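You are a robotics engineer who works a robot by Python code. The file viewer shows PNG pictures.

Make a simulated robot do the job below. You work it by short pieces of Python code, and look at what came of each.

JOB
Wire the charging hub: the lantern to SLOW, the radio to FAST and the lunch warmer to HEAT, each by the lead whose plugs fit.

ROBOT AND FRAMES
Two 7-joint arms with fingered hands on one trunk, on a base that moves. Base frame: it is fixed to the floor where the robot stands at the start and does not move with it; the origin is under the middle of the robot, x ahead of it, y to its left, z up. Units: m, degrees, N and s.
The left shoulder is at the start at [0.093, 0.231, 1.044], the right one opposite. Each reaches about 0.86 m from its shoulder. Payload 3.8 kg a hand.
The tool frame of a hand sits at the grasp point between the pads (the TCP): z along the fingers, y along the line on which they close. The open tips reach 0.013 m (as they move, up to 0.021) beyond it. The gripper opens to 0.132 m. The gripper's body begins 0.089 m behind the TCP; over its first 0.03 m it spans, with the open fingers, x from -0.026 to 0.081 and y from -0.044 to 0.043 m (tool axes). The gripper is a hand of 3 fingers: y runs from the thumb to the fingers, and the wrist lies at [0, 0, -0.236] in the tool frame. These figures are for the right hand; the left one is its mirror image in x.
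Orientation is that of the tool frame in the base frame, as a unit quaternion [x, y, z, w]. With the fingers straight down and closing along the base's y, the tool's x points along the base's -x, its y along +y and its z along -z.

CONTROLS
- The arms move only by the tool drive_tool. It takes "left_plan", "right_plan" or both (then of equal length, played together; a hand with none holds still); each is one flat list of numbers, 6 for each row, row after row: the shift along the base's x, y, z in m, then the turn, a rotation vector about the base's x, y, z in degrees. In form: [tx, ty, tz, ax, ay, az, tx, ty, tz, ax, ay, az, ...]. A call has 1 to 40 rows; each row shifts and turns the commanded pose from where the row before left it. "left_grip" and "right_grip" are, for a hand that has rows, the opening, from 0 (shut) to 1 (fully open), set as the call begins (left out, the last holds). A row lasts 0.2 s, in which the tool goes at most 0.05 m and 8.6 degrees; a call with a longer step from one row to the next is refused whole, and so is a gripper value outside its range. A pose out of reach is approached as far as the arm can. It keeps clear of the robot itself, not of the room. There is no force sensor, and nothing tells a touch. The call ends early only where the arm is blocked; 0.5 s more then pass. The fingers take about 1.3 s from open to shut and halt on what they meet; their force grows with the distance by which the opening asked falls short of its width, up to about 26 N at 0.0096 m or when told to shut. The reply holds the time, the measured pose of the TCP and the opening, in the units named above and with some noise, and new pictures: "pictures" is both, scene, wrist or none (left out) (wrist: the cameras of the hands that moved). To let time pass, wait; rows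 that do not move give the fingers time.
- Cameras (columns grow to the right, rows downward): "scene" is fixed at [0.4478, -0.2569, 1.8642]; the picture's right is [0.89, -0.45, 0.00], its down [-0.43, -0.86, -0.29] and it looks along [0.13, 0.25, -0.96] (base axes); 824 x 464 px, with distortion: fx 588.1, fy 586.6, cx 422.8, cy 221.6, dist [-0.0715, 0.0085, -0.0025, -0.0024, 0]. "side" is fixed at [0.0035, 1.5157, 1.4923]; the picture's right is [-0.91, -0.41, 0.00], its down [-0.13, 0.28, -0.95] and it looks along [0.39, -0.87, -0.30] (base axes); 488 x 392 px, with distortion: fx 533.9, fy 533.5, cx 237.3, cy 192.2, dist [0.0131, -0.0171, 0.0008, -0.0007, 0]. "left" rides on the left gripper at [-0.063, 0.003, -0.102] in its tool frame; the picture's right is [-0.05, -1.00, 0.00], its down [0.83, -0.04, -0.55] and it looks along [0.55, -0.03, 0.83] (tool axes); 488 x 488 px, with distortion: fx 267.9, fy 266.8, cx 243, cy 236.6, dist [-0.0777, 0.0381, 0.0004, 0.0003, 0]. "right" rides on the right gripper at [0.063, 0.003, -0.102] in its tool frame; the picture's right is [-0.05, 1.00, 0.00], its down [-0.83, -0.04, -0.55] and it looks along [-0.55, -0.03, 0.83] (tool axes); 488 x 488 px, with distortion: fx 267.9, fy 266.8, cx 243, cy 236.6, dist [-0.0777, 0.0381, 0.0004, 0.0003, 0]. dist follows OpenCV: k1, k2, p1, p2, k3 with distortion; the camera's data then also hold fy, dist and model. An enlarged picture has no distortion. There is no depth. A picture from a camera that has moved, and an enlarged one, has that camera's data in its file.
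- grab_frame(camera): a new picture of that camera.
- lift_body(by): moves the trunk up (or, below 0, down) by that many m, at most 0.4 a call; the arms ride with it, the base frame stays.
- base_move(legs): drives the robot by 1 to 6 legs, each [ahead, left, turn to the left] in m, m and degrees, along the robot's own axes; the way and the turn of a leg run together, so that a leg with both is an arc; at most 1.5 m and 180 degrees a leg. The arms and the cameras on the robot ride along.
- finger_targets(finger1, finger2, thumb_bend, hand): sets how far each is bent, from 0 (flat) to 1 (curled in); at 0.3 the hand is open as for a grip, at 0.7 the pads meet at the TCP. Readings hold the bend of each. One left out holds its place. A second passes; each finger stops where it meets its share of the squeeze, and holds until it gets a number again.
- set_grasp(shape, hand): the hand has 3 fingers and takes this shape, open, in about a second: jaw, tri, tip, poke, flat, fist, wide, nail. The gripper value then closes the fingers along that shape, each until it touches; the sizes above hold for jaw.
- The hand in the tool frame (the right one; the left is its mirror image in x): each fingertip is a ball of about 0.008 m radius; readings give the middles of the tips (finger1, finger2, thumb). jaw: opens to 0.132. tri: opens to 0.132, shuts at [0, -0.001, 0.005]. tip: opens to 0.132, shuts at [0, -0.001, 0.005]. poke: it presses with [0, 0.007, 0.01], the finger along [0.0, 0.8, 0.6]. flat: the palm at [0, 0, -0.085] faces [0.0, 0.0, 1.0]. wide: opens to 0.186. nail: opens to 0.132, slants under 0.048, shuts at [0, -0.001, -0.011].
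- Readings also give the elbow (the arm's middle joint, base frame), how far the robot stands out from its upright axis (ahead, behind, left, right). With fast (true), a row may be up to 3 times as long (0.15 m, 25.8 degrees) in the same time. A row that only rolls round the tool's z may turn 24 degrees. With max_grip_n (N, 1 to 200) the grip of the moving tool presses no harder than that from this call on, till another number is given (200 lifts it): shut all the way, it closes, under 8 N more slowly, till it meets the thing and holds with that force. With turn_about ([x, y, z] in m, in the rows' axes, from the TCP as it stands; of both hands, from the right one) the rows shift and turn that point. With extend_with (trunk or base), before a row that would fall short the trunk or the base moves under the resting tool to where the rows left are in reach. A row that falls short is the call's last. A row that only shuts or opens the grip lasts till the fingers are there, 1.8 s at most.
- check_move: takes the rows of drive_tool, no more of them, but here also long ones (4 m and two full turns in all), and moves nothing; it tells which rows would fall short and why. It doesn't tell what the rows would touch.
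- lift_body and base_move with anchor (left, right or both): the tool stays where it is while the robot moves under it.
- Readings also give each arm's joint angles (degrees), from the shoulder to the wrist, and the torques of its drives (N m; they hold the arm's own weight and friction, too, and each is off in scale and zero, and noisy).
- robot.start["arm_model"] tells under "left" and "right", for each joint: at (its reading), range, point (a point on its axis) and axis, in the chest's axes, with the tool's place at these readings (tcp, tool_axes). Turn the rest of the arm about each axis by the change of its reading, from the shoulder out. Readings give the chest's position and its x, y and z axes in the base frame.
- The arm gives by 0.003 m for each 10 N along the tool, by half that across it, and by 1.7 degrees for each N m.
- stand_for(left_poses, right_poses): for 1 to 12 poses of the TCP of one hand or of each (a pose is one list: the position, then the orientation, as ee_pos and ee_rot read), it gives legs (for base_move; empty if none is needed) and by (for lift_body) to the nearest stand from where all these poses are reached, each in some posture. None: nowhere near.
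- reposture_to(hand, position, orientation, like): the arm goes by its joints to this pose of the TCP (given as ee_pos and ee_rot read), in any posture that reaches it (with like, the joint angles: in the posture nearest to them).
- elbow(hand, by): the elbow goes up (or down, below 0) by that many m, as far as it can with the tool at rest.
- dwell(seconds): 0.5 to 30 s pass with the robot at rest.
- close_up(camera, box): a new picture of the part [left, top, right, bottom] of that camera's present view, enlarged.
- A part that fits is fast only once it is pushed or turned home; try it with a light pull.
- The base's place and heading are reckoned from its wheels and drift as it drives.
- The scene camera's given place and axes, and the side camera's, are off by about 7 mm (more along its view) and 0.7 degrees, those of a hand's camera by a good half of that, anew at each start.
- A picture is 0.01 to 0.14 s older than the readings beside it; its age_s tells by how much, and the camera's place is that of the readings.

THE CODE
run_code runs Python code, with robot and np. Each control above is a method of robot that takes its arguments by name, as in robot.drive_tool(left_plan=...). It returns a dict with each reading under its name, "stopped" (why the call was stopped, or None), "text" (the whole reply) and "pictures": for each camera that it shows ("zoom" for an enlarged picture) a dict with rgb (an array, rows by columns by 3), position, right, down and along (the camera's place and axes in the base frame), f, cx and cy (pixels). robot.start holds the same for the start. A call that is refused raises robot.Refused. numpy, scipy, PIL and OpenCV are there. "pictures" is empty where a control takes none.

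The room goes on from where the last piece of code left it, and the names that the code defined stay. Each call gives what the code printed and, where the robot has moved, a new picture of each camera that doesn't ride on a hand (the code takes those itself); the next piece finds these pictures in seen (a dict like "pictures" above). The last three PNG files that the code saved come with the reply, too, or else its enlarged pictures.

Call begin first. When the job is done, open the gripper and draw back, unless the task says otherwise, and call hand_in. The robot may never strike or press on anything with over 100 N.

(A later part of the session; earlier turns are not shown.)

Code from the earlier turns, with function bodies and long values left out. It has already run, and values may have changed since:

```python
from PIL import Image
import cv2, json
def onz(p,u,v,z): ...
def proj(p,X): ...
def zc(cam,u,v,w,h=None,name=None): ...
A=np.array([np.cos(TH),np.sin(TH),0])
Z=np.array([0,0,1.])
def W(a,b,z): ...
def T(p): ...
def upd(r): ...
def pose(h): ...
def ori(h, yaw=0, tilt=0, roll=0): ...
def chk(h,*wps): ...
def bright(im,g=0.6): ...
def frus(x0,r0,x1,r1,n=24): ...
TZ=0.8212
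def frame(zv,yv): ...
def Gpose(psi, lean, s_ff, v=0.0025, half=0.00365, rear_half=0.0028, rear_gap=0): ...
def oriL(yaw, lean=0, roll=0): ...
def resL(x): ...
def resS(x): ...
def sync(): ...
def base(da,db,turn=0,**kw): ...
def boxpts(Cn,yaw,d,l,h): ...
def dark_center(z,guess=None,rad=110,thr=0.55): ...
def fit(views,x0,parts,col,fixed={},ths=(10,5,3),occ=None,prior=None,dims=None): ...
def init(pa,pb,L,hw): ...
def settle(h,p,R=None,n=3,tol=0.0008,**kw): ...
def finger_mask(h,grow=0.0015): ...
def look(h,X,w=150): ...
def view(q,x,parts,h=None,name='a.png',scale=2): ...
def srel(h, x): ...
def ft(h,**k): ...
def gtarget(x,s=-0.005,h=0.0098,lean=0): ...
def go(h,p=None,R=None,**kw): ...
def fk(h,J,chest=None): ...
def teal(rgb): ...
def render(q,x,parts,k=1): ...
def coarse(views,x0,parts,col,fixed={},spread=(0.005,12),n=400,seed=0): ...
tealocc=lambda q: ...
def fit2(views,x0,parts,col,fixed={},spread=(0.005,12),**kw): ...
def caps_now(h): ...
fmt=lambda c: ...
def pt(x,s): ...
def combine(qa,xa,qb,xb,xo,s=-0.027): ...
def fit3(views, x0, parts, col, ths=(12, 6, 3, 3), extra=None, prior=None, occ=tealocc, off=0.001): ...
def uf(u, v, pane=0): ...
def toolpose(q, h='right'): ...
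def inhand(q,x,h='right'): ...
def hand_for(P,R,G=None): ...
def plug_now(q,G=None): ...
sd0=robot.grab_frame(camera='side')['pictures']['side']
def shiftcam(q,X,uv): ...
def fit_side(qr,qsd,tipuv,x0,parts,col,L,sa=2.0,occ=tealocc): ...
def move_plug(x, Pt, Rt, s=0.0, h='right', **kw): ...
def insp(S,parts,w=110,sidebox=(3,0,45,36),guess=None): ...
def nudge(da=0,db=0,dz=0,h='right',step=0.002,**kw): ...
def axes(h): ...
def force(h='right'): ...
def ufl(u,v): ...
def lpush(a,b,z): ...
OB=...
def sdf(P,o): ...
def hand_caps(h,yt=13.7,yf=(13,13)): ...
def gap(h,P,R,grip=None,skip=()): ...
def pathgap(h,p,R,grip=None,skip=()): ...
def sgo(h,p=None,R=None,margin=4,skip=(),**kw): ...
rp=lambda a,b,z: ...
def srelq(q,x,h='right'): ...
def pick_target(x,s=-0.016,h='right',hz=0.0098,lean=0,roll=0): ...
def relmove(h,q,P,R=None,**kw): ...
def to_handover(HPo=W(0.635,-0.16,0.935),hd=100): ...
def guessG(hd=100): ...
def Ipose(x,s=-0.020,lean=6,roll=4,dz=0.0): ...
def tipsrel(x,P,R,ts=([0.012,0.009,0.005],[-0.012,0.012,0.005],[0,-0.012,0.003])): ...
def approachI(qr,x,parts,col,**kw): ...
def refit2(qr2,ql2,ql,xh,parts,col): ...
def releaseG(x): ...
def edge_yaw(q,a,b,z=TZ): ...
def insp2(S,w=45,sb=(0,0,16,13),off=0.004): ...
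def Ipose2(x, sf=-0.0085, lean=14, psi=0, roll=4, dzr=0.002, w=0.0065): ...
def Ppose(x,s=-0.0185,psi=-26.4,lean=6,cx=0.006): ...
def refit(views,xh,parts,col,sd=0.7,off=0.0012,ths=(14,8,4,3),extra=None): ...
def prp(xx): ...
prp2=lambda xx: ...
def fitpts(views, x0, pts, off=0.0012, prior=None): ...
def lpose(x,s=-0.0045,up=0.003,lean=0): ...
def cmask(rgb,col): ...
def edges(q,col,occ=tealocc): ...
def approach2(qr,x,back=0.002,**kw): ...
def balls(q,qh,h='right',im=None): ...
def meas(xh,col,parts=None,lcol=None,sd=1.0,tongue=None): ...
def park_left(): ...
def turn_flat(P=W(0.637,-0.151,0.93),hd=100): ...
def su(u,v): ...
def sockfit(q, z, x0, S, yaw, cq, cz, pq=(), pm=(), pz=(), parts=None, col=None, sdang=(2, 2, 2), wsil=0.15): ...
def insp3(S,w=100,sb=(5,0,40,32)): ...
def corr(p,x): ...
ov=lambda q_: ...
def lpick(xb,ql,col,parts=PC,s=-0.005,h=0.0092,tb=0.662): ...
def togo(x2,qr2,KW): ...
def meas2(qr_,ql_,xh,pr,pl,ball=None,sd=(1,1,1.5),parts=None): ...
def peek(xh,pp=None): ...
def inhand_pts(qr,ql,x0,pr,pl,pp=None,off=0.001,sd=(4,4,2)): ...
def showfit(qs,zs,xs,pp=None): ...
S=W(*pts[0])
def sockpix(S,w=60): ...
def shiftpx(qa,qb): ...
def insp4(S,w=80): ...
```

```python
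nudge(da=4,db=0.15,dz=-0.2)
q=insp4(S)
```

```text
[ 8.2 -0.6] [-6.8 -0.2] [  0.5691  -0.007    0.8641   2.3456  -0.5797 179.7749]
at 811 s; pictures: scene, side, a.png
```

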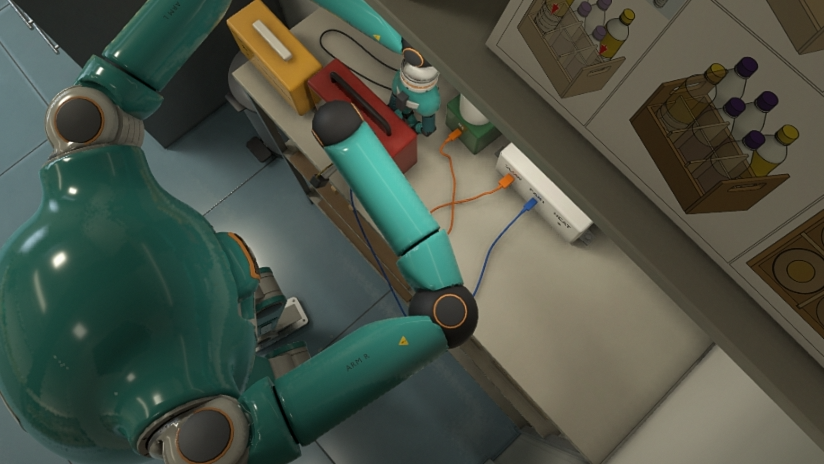

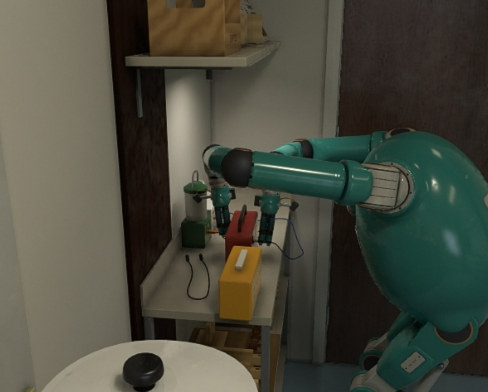

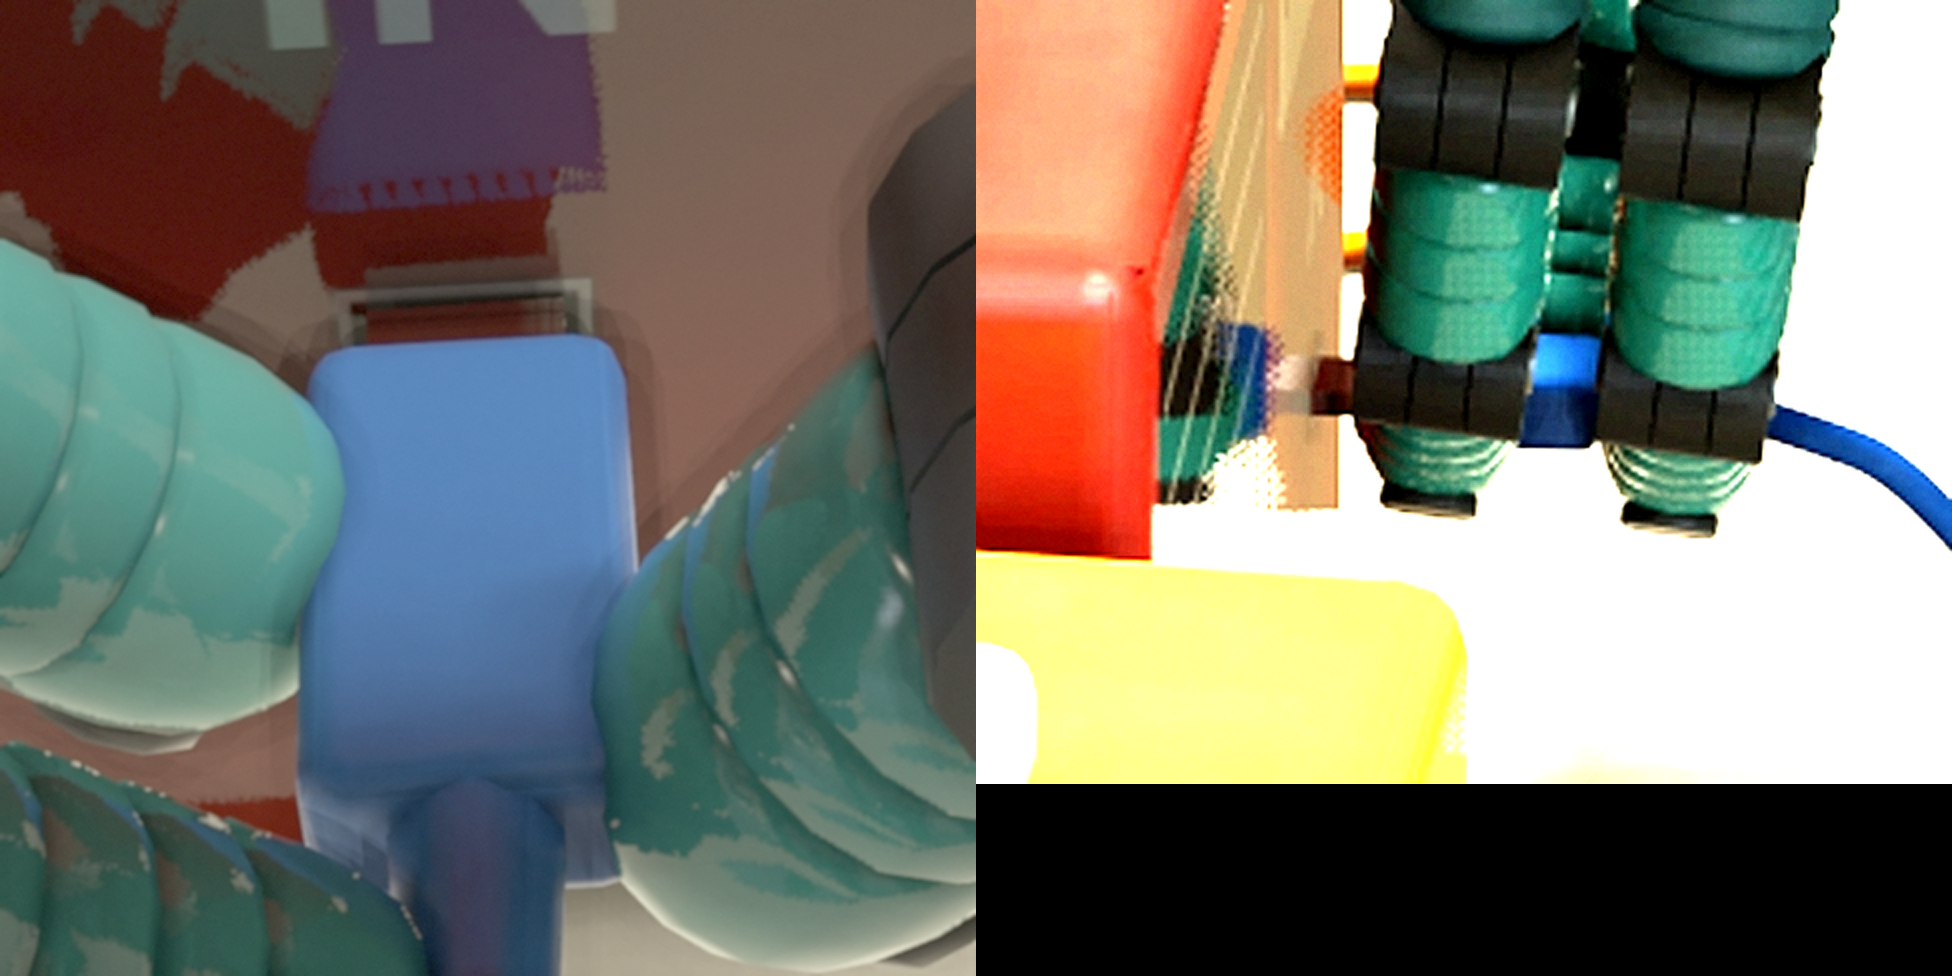

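```python
nudge(da=4,db=0.15,dz=0.0)
q=insp4(S)
```

```text
[10.4  0.1] [-7.1 -0.3] [  0.5742  -0.0077   0.8647   2.3486  -0.5784 179.6346]
at 812 s; pictures: scene, side, a.png
```

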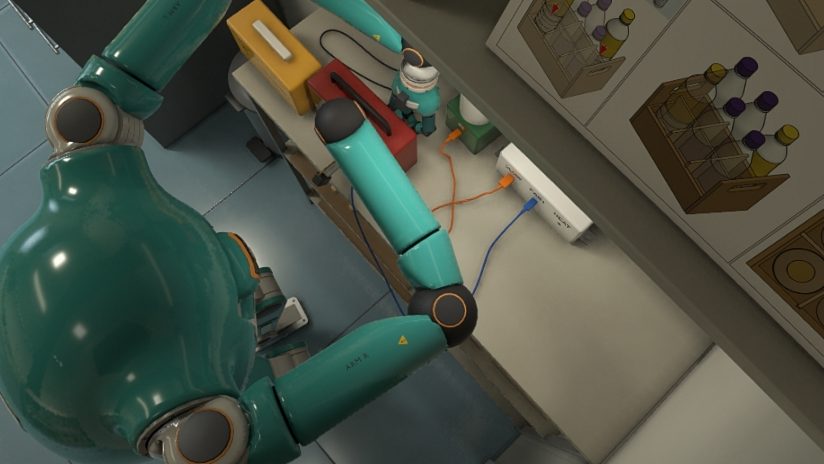

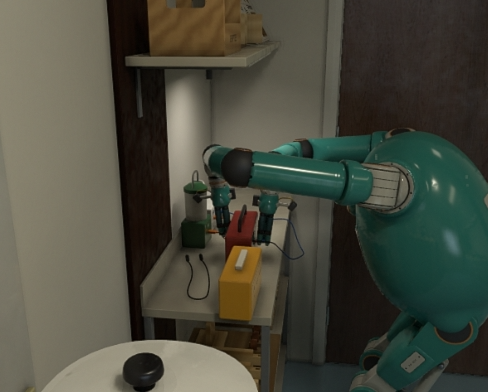

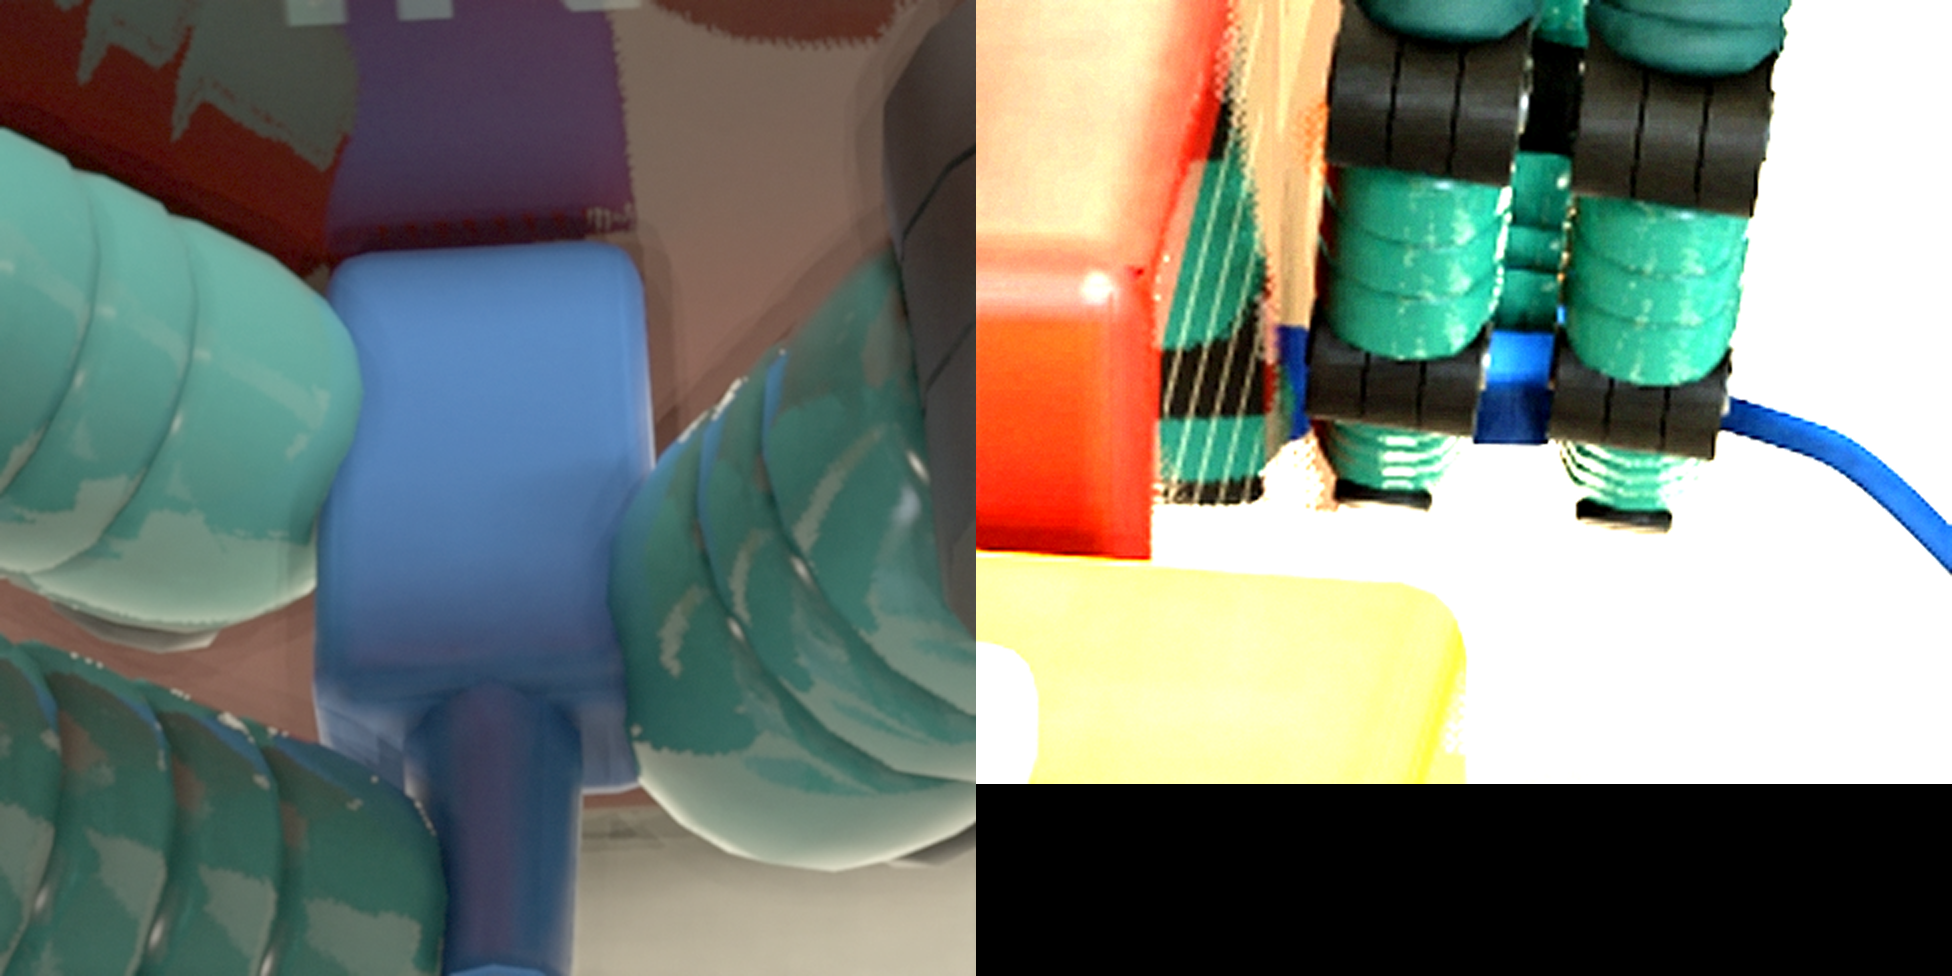

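```python
nudge(da=1.5); print(force(),force('left'))
nudge(da=-4); print(force(),force('left'))
nudge(da=4,h='left'); print(force(),force('left'))
nudge(da=4,h='left'); print(force(),force('left'))
for d in [-2,-1.5,-1.5,-1,-1,-1]:
    nudge(da=d); f=force(); print(d,f,T(pose('right')[0]))
    if f[0]<-2.0: break
q,z=insp3(S,w=80,sb=(4,-1,26,21))
```

```text
[12.2  0.1] [-8.5 -0.4]
[5.2 0.5] [-6.7 -0.5]
[3.8 0.6] [-1.   0.1]
[4.1 0.6] [-1.4  0.2]
-2 [ 1.  -0.2] [ 0.5514 -0.0099  0.8683]
-1.5 [-1.1 -0.2] [ 0.5512 -0.0099  0.8683]
-1.5 [-4.6 -0.9] [ 0.5528 -0.0085  0.8672]
[-5.  -1.1]
at 817 s; pictures: scene, side, a.png
```

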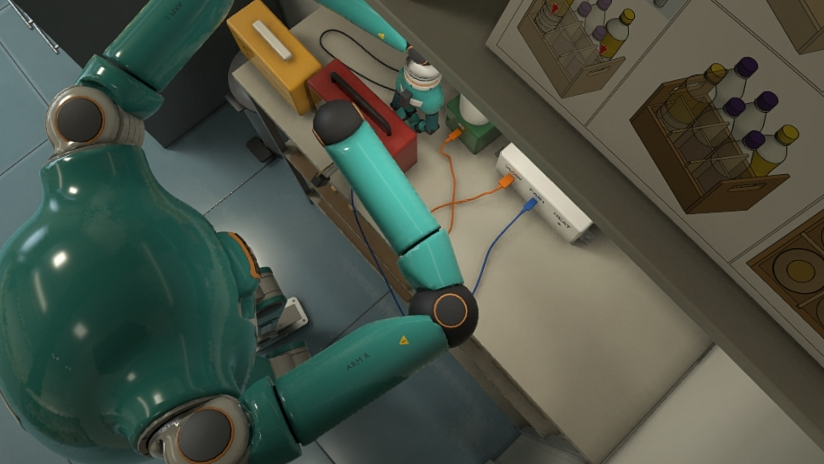

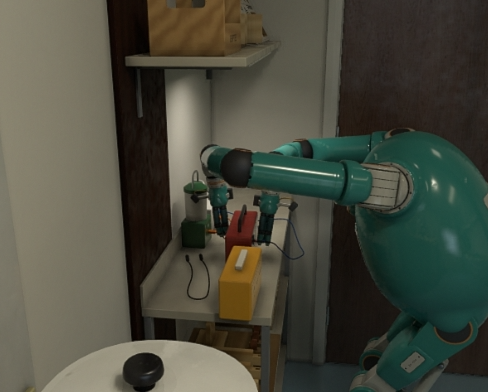

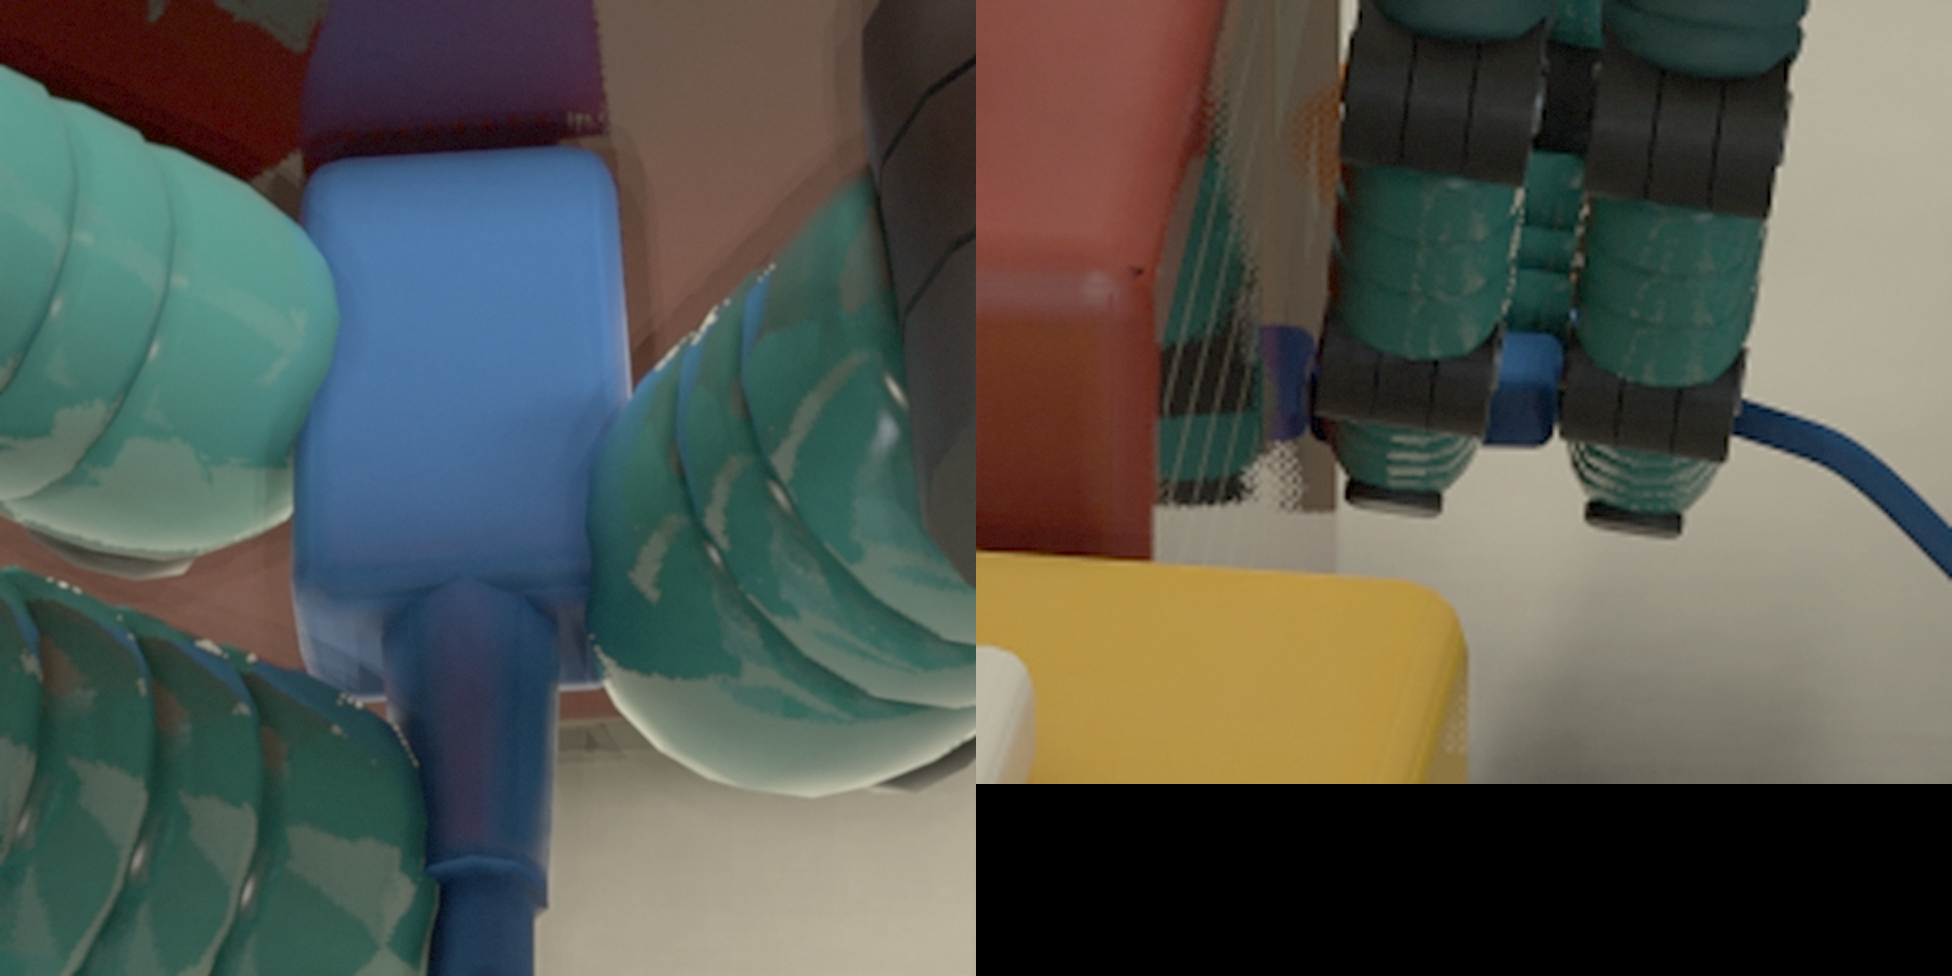

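```python
nudge(da=2.5); print(force())
go('right',grip=0.16,quiet=True); print(force())
nudge(da=-8,step=0.003)
q,z=insp3(S,w=80,sb=(4,-1,26,21))
```

```text
[-0.8 -0.5]
[ 1.  -0.6]
[ 0.8 -0.3]
at 821 s; pictures: scene, side, a.png
```

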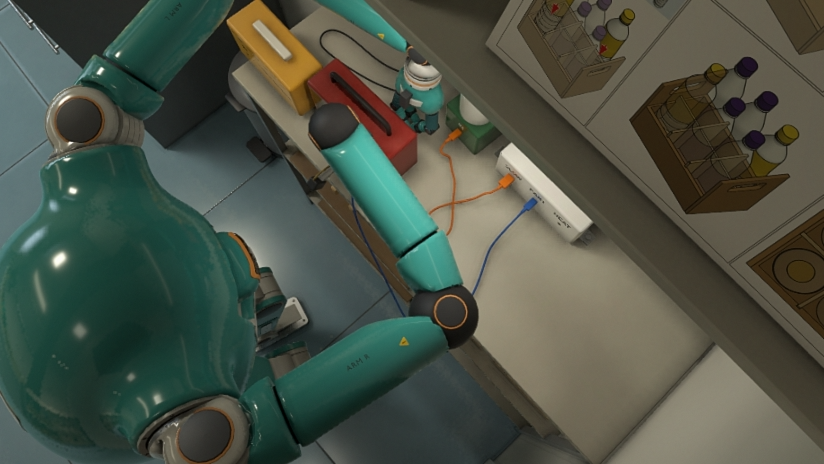

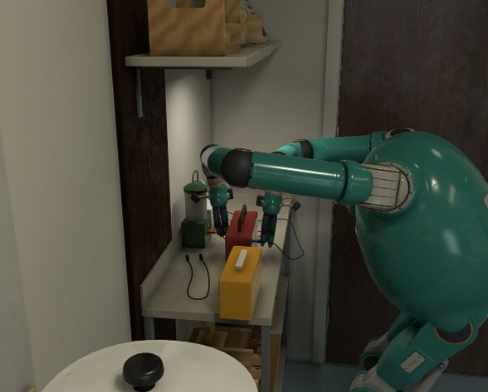

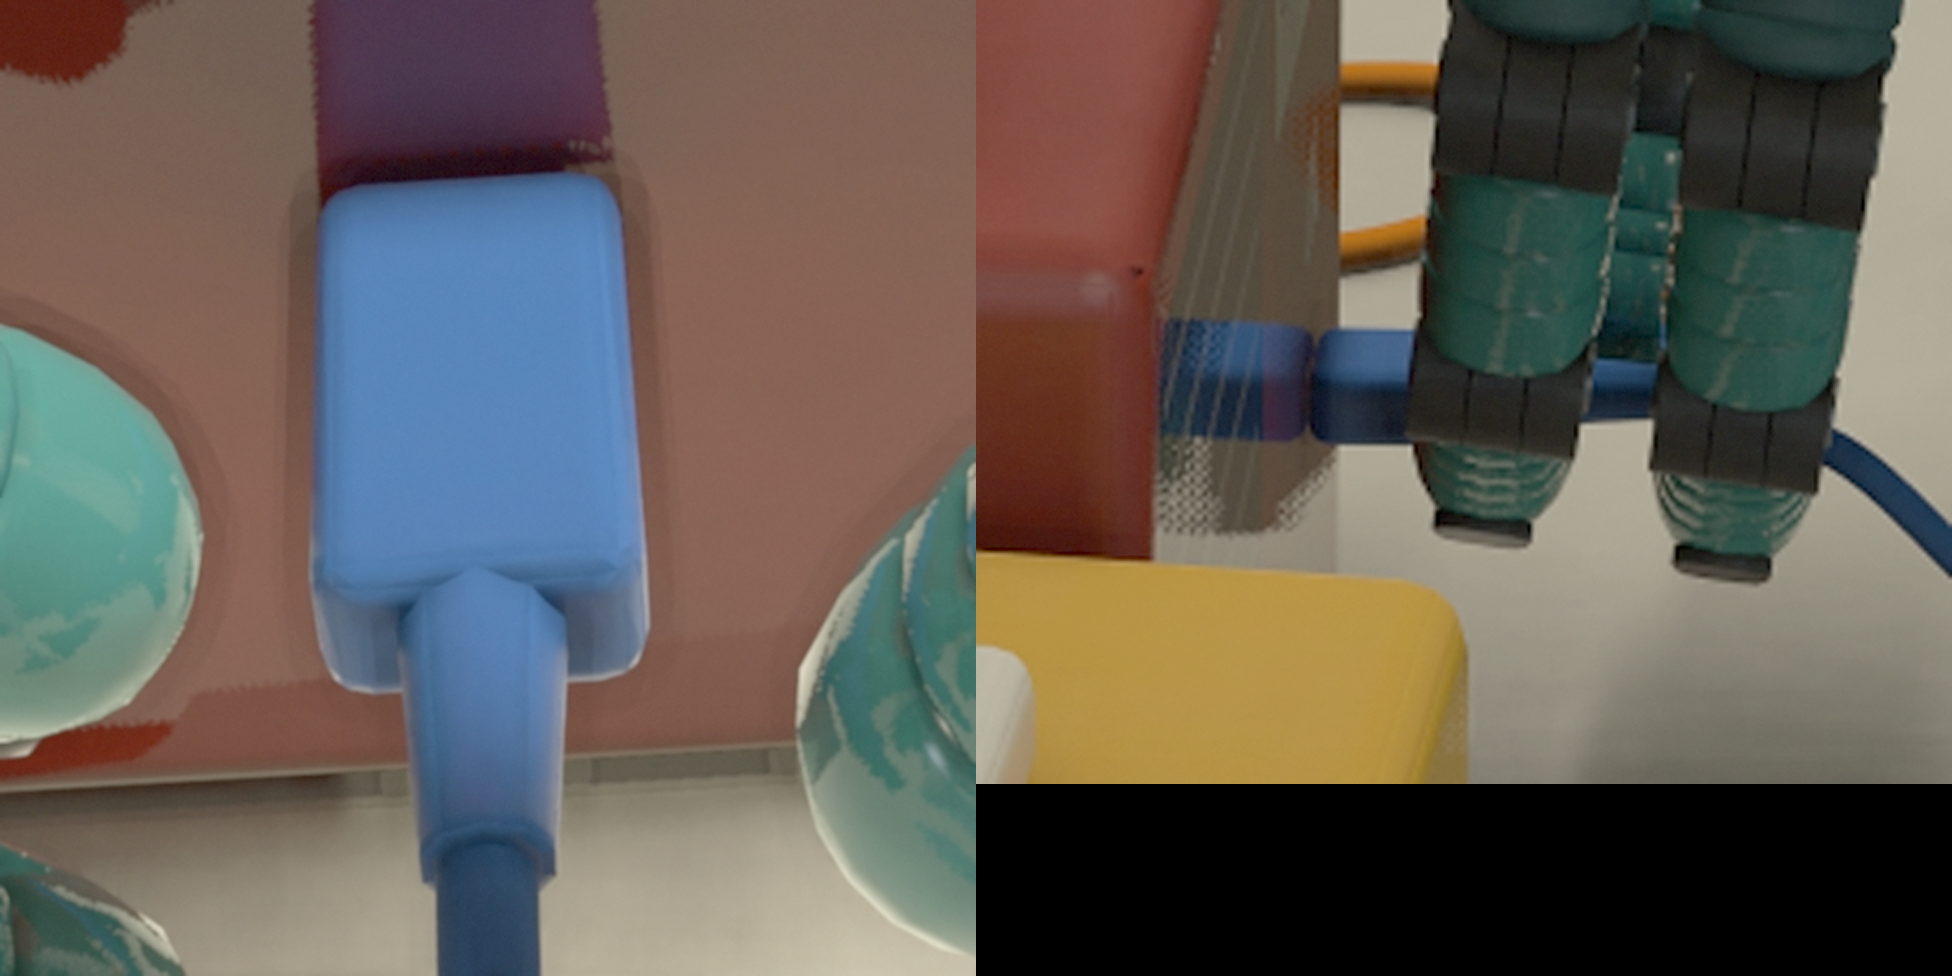

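```python
nudge(dz=40,da=-8,step=0.008)
OB['plugR']=((0.556,-0.0085),2,(0.018,0.007),(0.857,0.868))
sgo('right',W(0.52,-0.10,0.97),step=0.02,quiet=True)
sgo('right',W(0.50,-0.36,0.99),ori('right',30,0),step=0.03,quiet=True)
sgo('left',W(0.688,0.012,0.93),step=0.012,quiet=True,margin=2)
sgo('left',W(0.69,0.03,1.02),step=0.015,quiet=True)
upd(robot.dwell(seconds=0.5))
z=zc('scene',400,130,360,230); Image.fromarray(z['rgb']).save('a.png')
z2=zc('scene',380,75,130,75); Image.fromarray(z2['rgb']).save('b.png')
```

```text
at 831 s; pictures: scene, side, a.png, b.png
```

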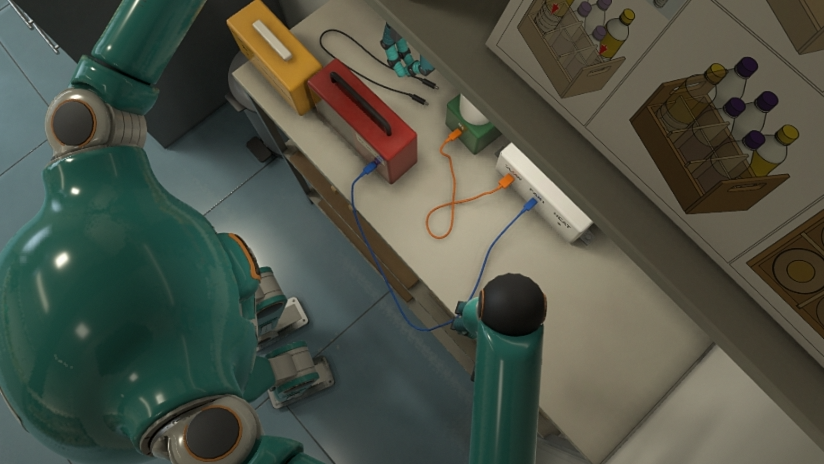

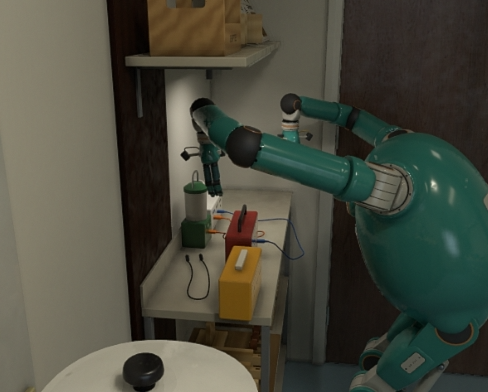

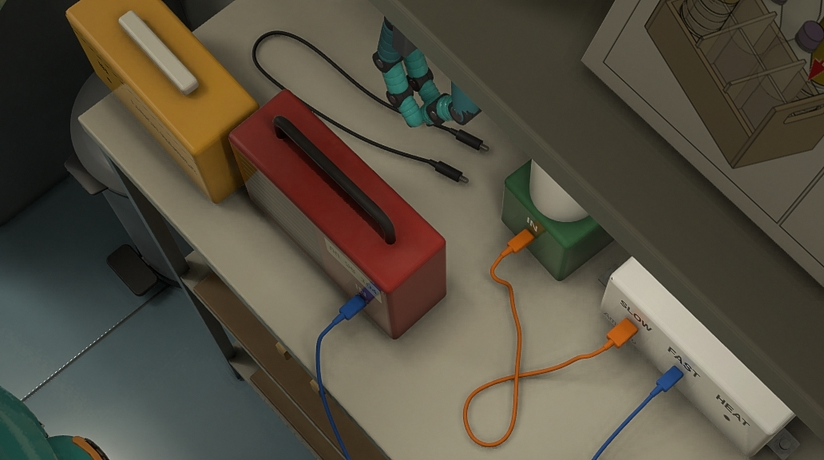

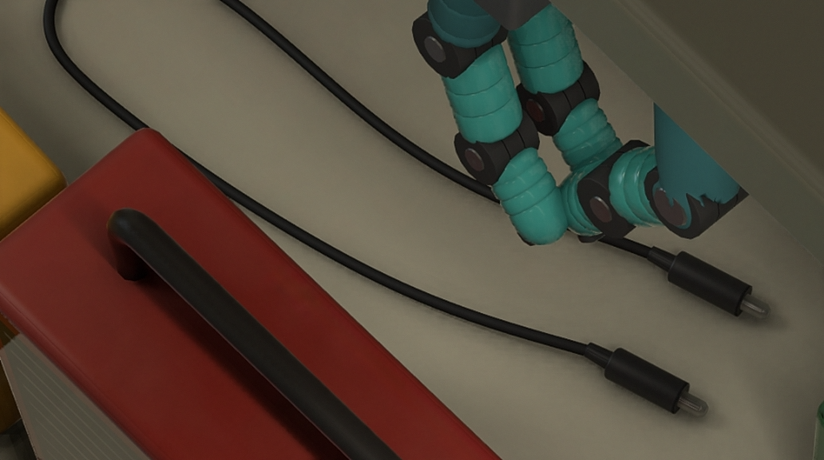

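```python
pk=[T(onz(z2,u,v,TZ+0.006)) for u,v in [(681,399),(586,349),(744,303),(651,254)]]; print(np.round(pk,4))
hd1=np.degrees(np.arctan2(pk[0][1]-pk[1][1],pk[0][0]-pk[1][0]))%360; print(hd1)
xk=np.array([pk[0][0],pk[0][1],TZ+0.006,hd1,0,0])
tg,Rg=pick_target(xk,s=-0.014,h='left',hz=0.0092); print(T(tg), gap('left',tg,Rg,0.16)[:5])
chk('left',(W(0.70,0.07,1.02),oriL(220)),(tg+Z*0.06,Rg),(tg,Rg),(W(0.69,0.03,1.0),Rg),(W(0.66,-0.15,1.0),oriL(270)),(W(0.64,-0.30,0.9),oriL(290)),(W(0.64,-0.33,0.835),oriL(300)))
sgo('left',W(0.70,0.07,1.02),oriL(220),step=0.02,quiet=True)
sgo('left',tg+Z*0.09-A*0.01,Rg,step=0.02,grip=0.16,quiet=True)
sgo('left',tg+Z*0.04,Rg,step=0.012); upd(robot.dwell(seconds=0.5))
ql=look('left',pt(xk,-0.012),150); view(ql,None,None)
```

```text
[[0.7372 0.0456 0.8272]
 [0.7263 0.0797 0.8272]
 [0.7759 0.0578 0.8272]
 [0.7652 0.0915 0.8272]]
287.8358397411806
[0.7329 0.0589 0.8349] [(-0.2, 'table', 'th0'), (19.5, 'splash', 'thj'), (25.6, 'radio', 'f12'), (34.1, 'wall', 'thj'), (46.4, 'lglass', 'back')]
left hand would fall short: row 6, 7 (row 6: the arm is stretched; short by 0.011 m and 1.0 degrees; no clear posture reaches the last pose from here; it does with the base 0.071 m ahead and -0.071 to the left; it does with the tool turned by [-21.0, -21.0, 0.0] degrees about the base axes; with extend_with the robot looks for a place from which the rows are in reach)
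left fingertips at the last pose, as now bent (base frame): [[0.69, -0.152, 0.832], [0.707, -0.169, 0.832], [0.704, -0.155, 0.833]]
left T [0.7308 0.054  0.8755] err mm [-2.2 -4.9  0.6] rot err [ 0.4 -0.1 -0.1] open 0.0208 J [117.6, 62.5, -96.1, 87.7, -76.0, 75.9, 80.2] elbow [0.57  0.298 1.178] stopped None
at 837 s; pictures: scene, side, a.png
```

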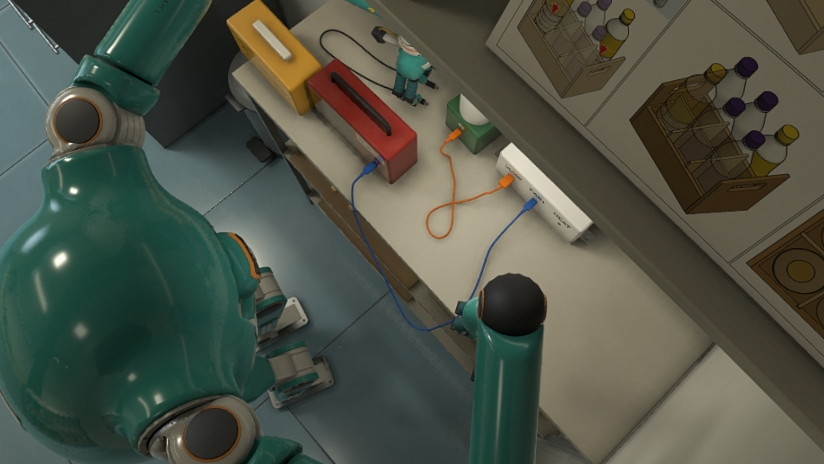

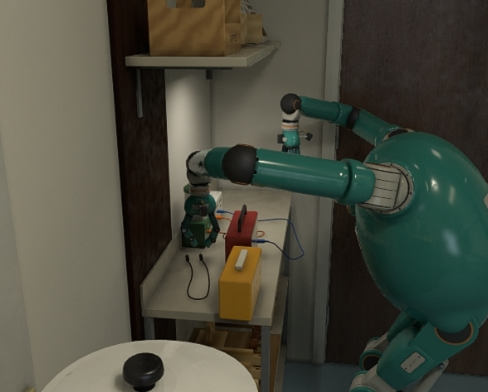

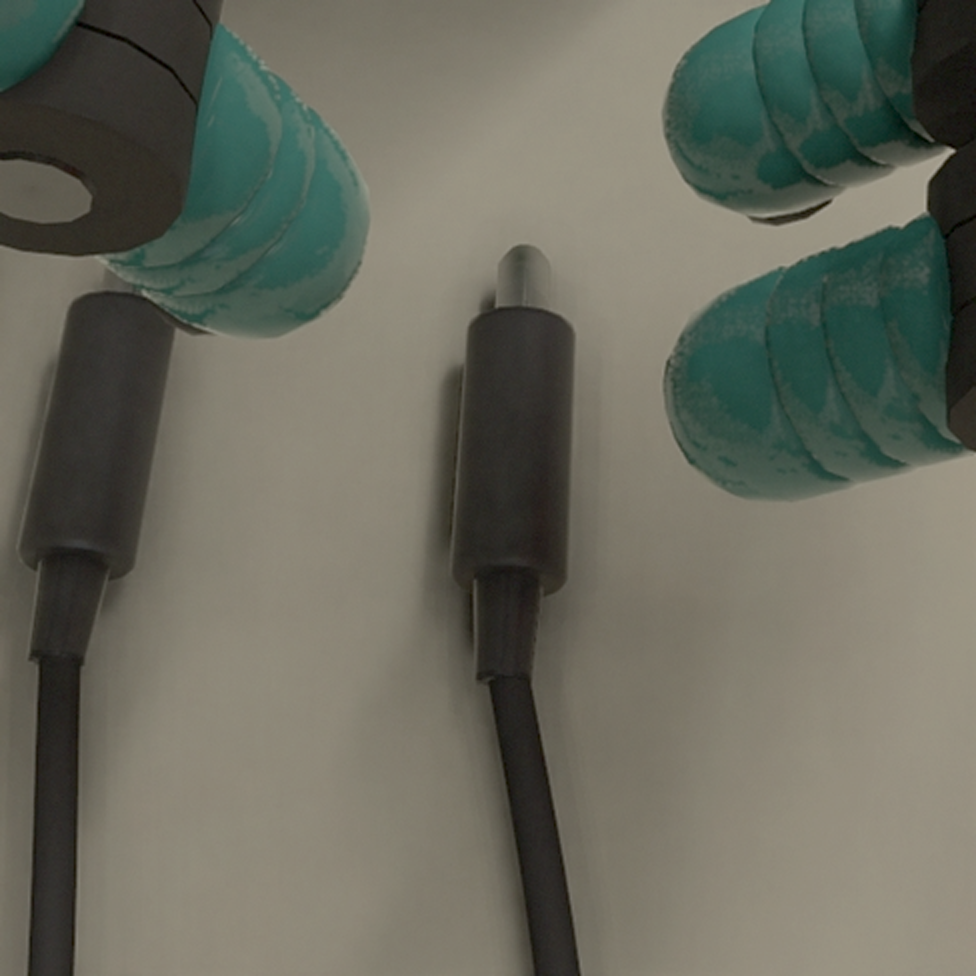

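```python
zz=TZ+0.006
P=lambda u,v,z_=zz:T(onz(ql,*uf(u,v),z_))
for nm,a_,b_ in [('body front',(467,335),(576,338)),('body rear',(450,565),(568,572)),('pin',(497,290),(549,292)),('sleeve0',(472,590),(543,595)),('sleeve1',(475,678),(531,683)),('cord',(507,800),(551,795))]:
    p,q_=P(*a_),P(*b_); print(nm,round(np.linalg.norm(p-q_)*1000,2),((p+q_)/2).round(4))
print(P(525,247),P(522,308,zz+0.006),P(509,556,zz+0.006),P(503,676,zz+0.0025))
def mkB(L=0.028,r=0.006,Ls=0.011): return [np.vstack([frus(0,r-0.0008,-0.0008,r,32),frus(-L+0.0008,r,-L,r-0.0008,32)]),frus(-L,0.0035,-L-Ls,0.0027)]
PBK=mkB(); TB=np.vstack([frus(0,0.00275,0.008,0.00275),frus(0.0095,0.0015,0.0095,0.0015)])
c0=P(521.5,334); xk=np.array([c0[0],c0[1],zz,287,0,0]); view(ql,xk,PBK+[TB])
print(np.asarray(ql['rgb'])[250,230],np.asarray(ql['rgb'])[250,270],np.asarray(ql['rgb'])[250,330])
```

```text
body front 10.89 [0.7359 0.0417 0.8272]
body rear 10.91 [0.7285 0.0644 0.8272]
pin 5.29 [0.7376 0.0369 0.8272]
sleeve0 6.52 [0.7279 0.0665 0.8272]
sleeve1 5.0 [0.7254 0.0741 0.8272]
cord 3.79 [0.7197 0.0826 0.8272]
[0.7392 0.032  0.8272] [0.7358 0.0416 0.8332] [0.7281 0.0652 0.8332] [0.7252 0.0744 0.8297]
[14 13 11] [54 51 40] [94 88 73]
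at 837 s; pictures: a.png
```

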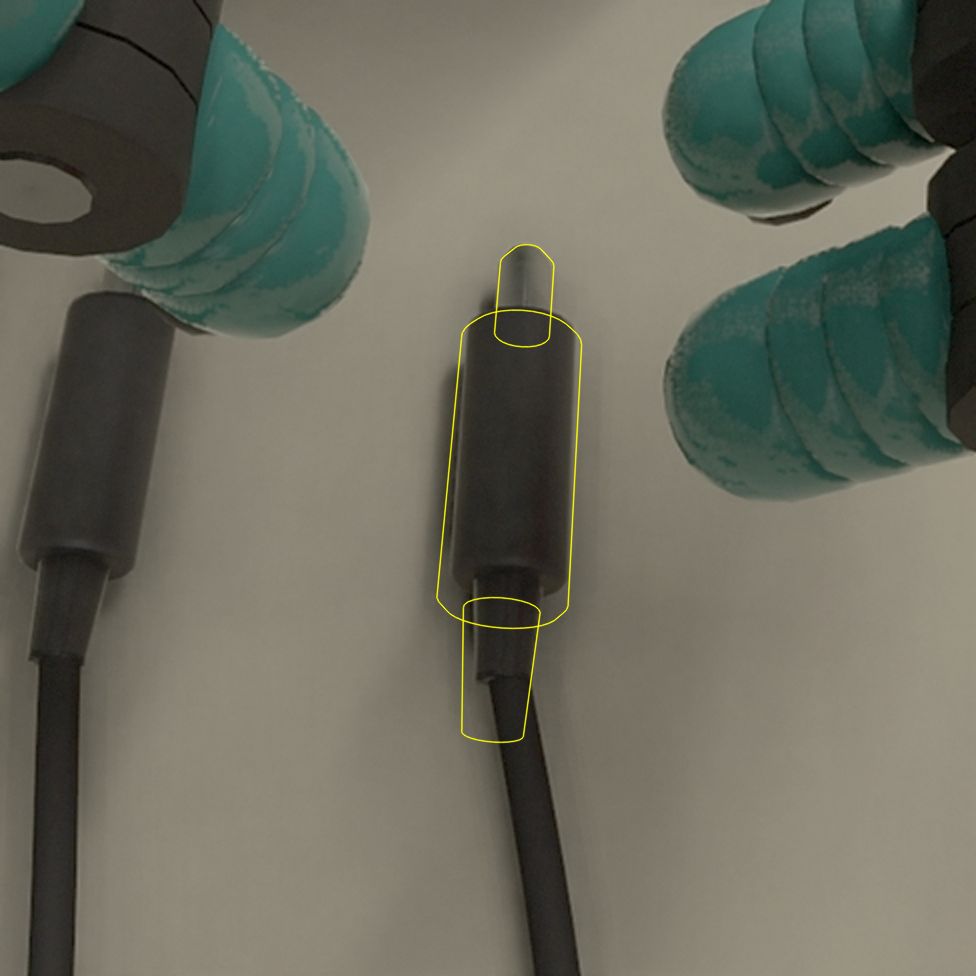

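```python
def mkB(L=0.025,r=0.0055,Ls=0.0095): return [np.vstack([frus(0,r-0.0007,-0.0007,r,32),frus(-L+0.0007,r,-L,r-0.0007,32)]),frus(-L,0.00325,-L-Ls,0.0025)]
PBK=mkB(); TB=np.vstack([frus(0,0.00275,0.008,0.00275),frus(0.0095,0.0015,0.0095,0.0015)]); ZB=TZ+0.0055
def bfit(q,uv0,uv1,z_=ZB,pane=0):
    # uv0: centre of body front, uv1: centre of sleeve end
    p0=T(onz(q,*uf(*uv0,pane),z_)); p1=T(onz(q,*uf(*uv1,pane),z_)); hd=np.degrees(np.arctan2(p0[1]-p1[1],p0[0]-p1[0]))
    print('len',round(np.linalg.norm(p0-p1)*1000,1)); return np.array([p0[0],p0[1],z_,hd,0,0])
xk=bfit(ql,(521.5,333),(503,684)); xk[3]%=360; print(xk)
xk=fit2([ql],xk,PBK,'black',fixed={2:ZB,4:0,5:0},spread=(0.0007,1))
tg,Rg=pick_target(xk,s=-0.0205,h='left',hz=0.0092)
relmove('left',ql,tg+Z*0.014,Rg,step=0.008,quiet=True); upd(robot.dwell(seconds=0.5))
q1=look('left',pt(xk,-0.015),140); x1=fit2([q1],xk,PBK,'black',fixed={2:ZB,4:0,5:0},spread=(0.0015,2))
tg,Rg=pick_target(x1,s=-0.0205,h='left',hz=0.0092)
relmove('left',q1,tg,step=0.004); upd(robot.dwell(seconds=0.5))
q2=look('left',pt(xk,-0.015),140); x2=fit2([q2],x1,PBK,'black',fixed={2:ZB,4:0,5:0},spread=(0.001,2)); print(srelq(q2,x2,'left').round(1).tolist())
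u,v=proj(sd0,pt(x2,-0.015)); z=zc('side',u,v-3,26,21); zz=cv2.resize(bright(z['rgb']),None,fx=2,fy=2,interpolation=cv2.INTER_CUBIC)[:784]
def two(im,zz,name='a.png'): Image.fromarray(np.hstack([im,np.vstack([zz,np.zeros((976-zz.shape[0],zz.shape[1],3),'uint8')])])).save(name)
two(view(q2,x2,PBK+[TB],name=None),zz)
```

```text
len 34.9
[  0.7361   0.0411   0.8267 288.0719   0.       0.    ]
fit [  0.7362   0.0423   0.8267 288.6947   0.       0.    ] n [236] rms 1.00
fit [  0.7334   0.0455   0.8267 289.1558   0.       0.    ] n [225] rms 1.41
left T [0.7281 0.0635 0.8359] err mm [-3.7 -5.3 -0.2] rot err [ 0.7 -0.1 -0. ] open 0.0208 J [113.7, 62.9, -97.2, 89.0, -78.9, 71.8, 81.7] elbow [0.572 0.302 1.162] stopped None
fit [  0.7345   0.0435   0.8267 287.5886   0.       0.    ] n [266] rms 1.59
[[-31.8, -21.0, 4.5], [-7.6, -19.5, 4.3], [-20.8, 19.3, 5.1]]
at 840 s; pictures: scene, side, a.png
```

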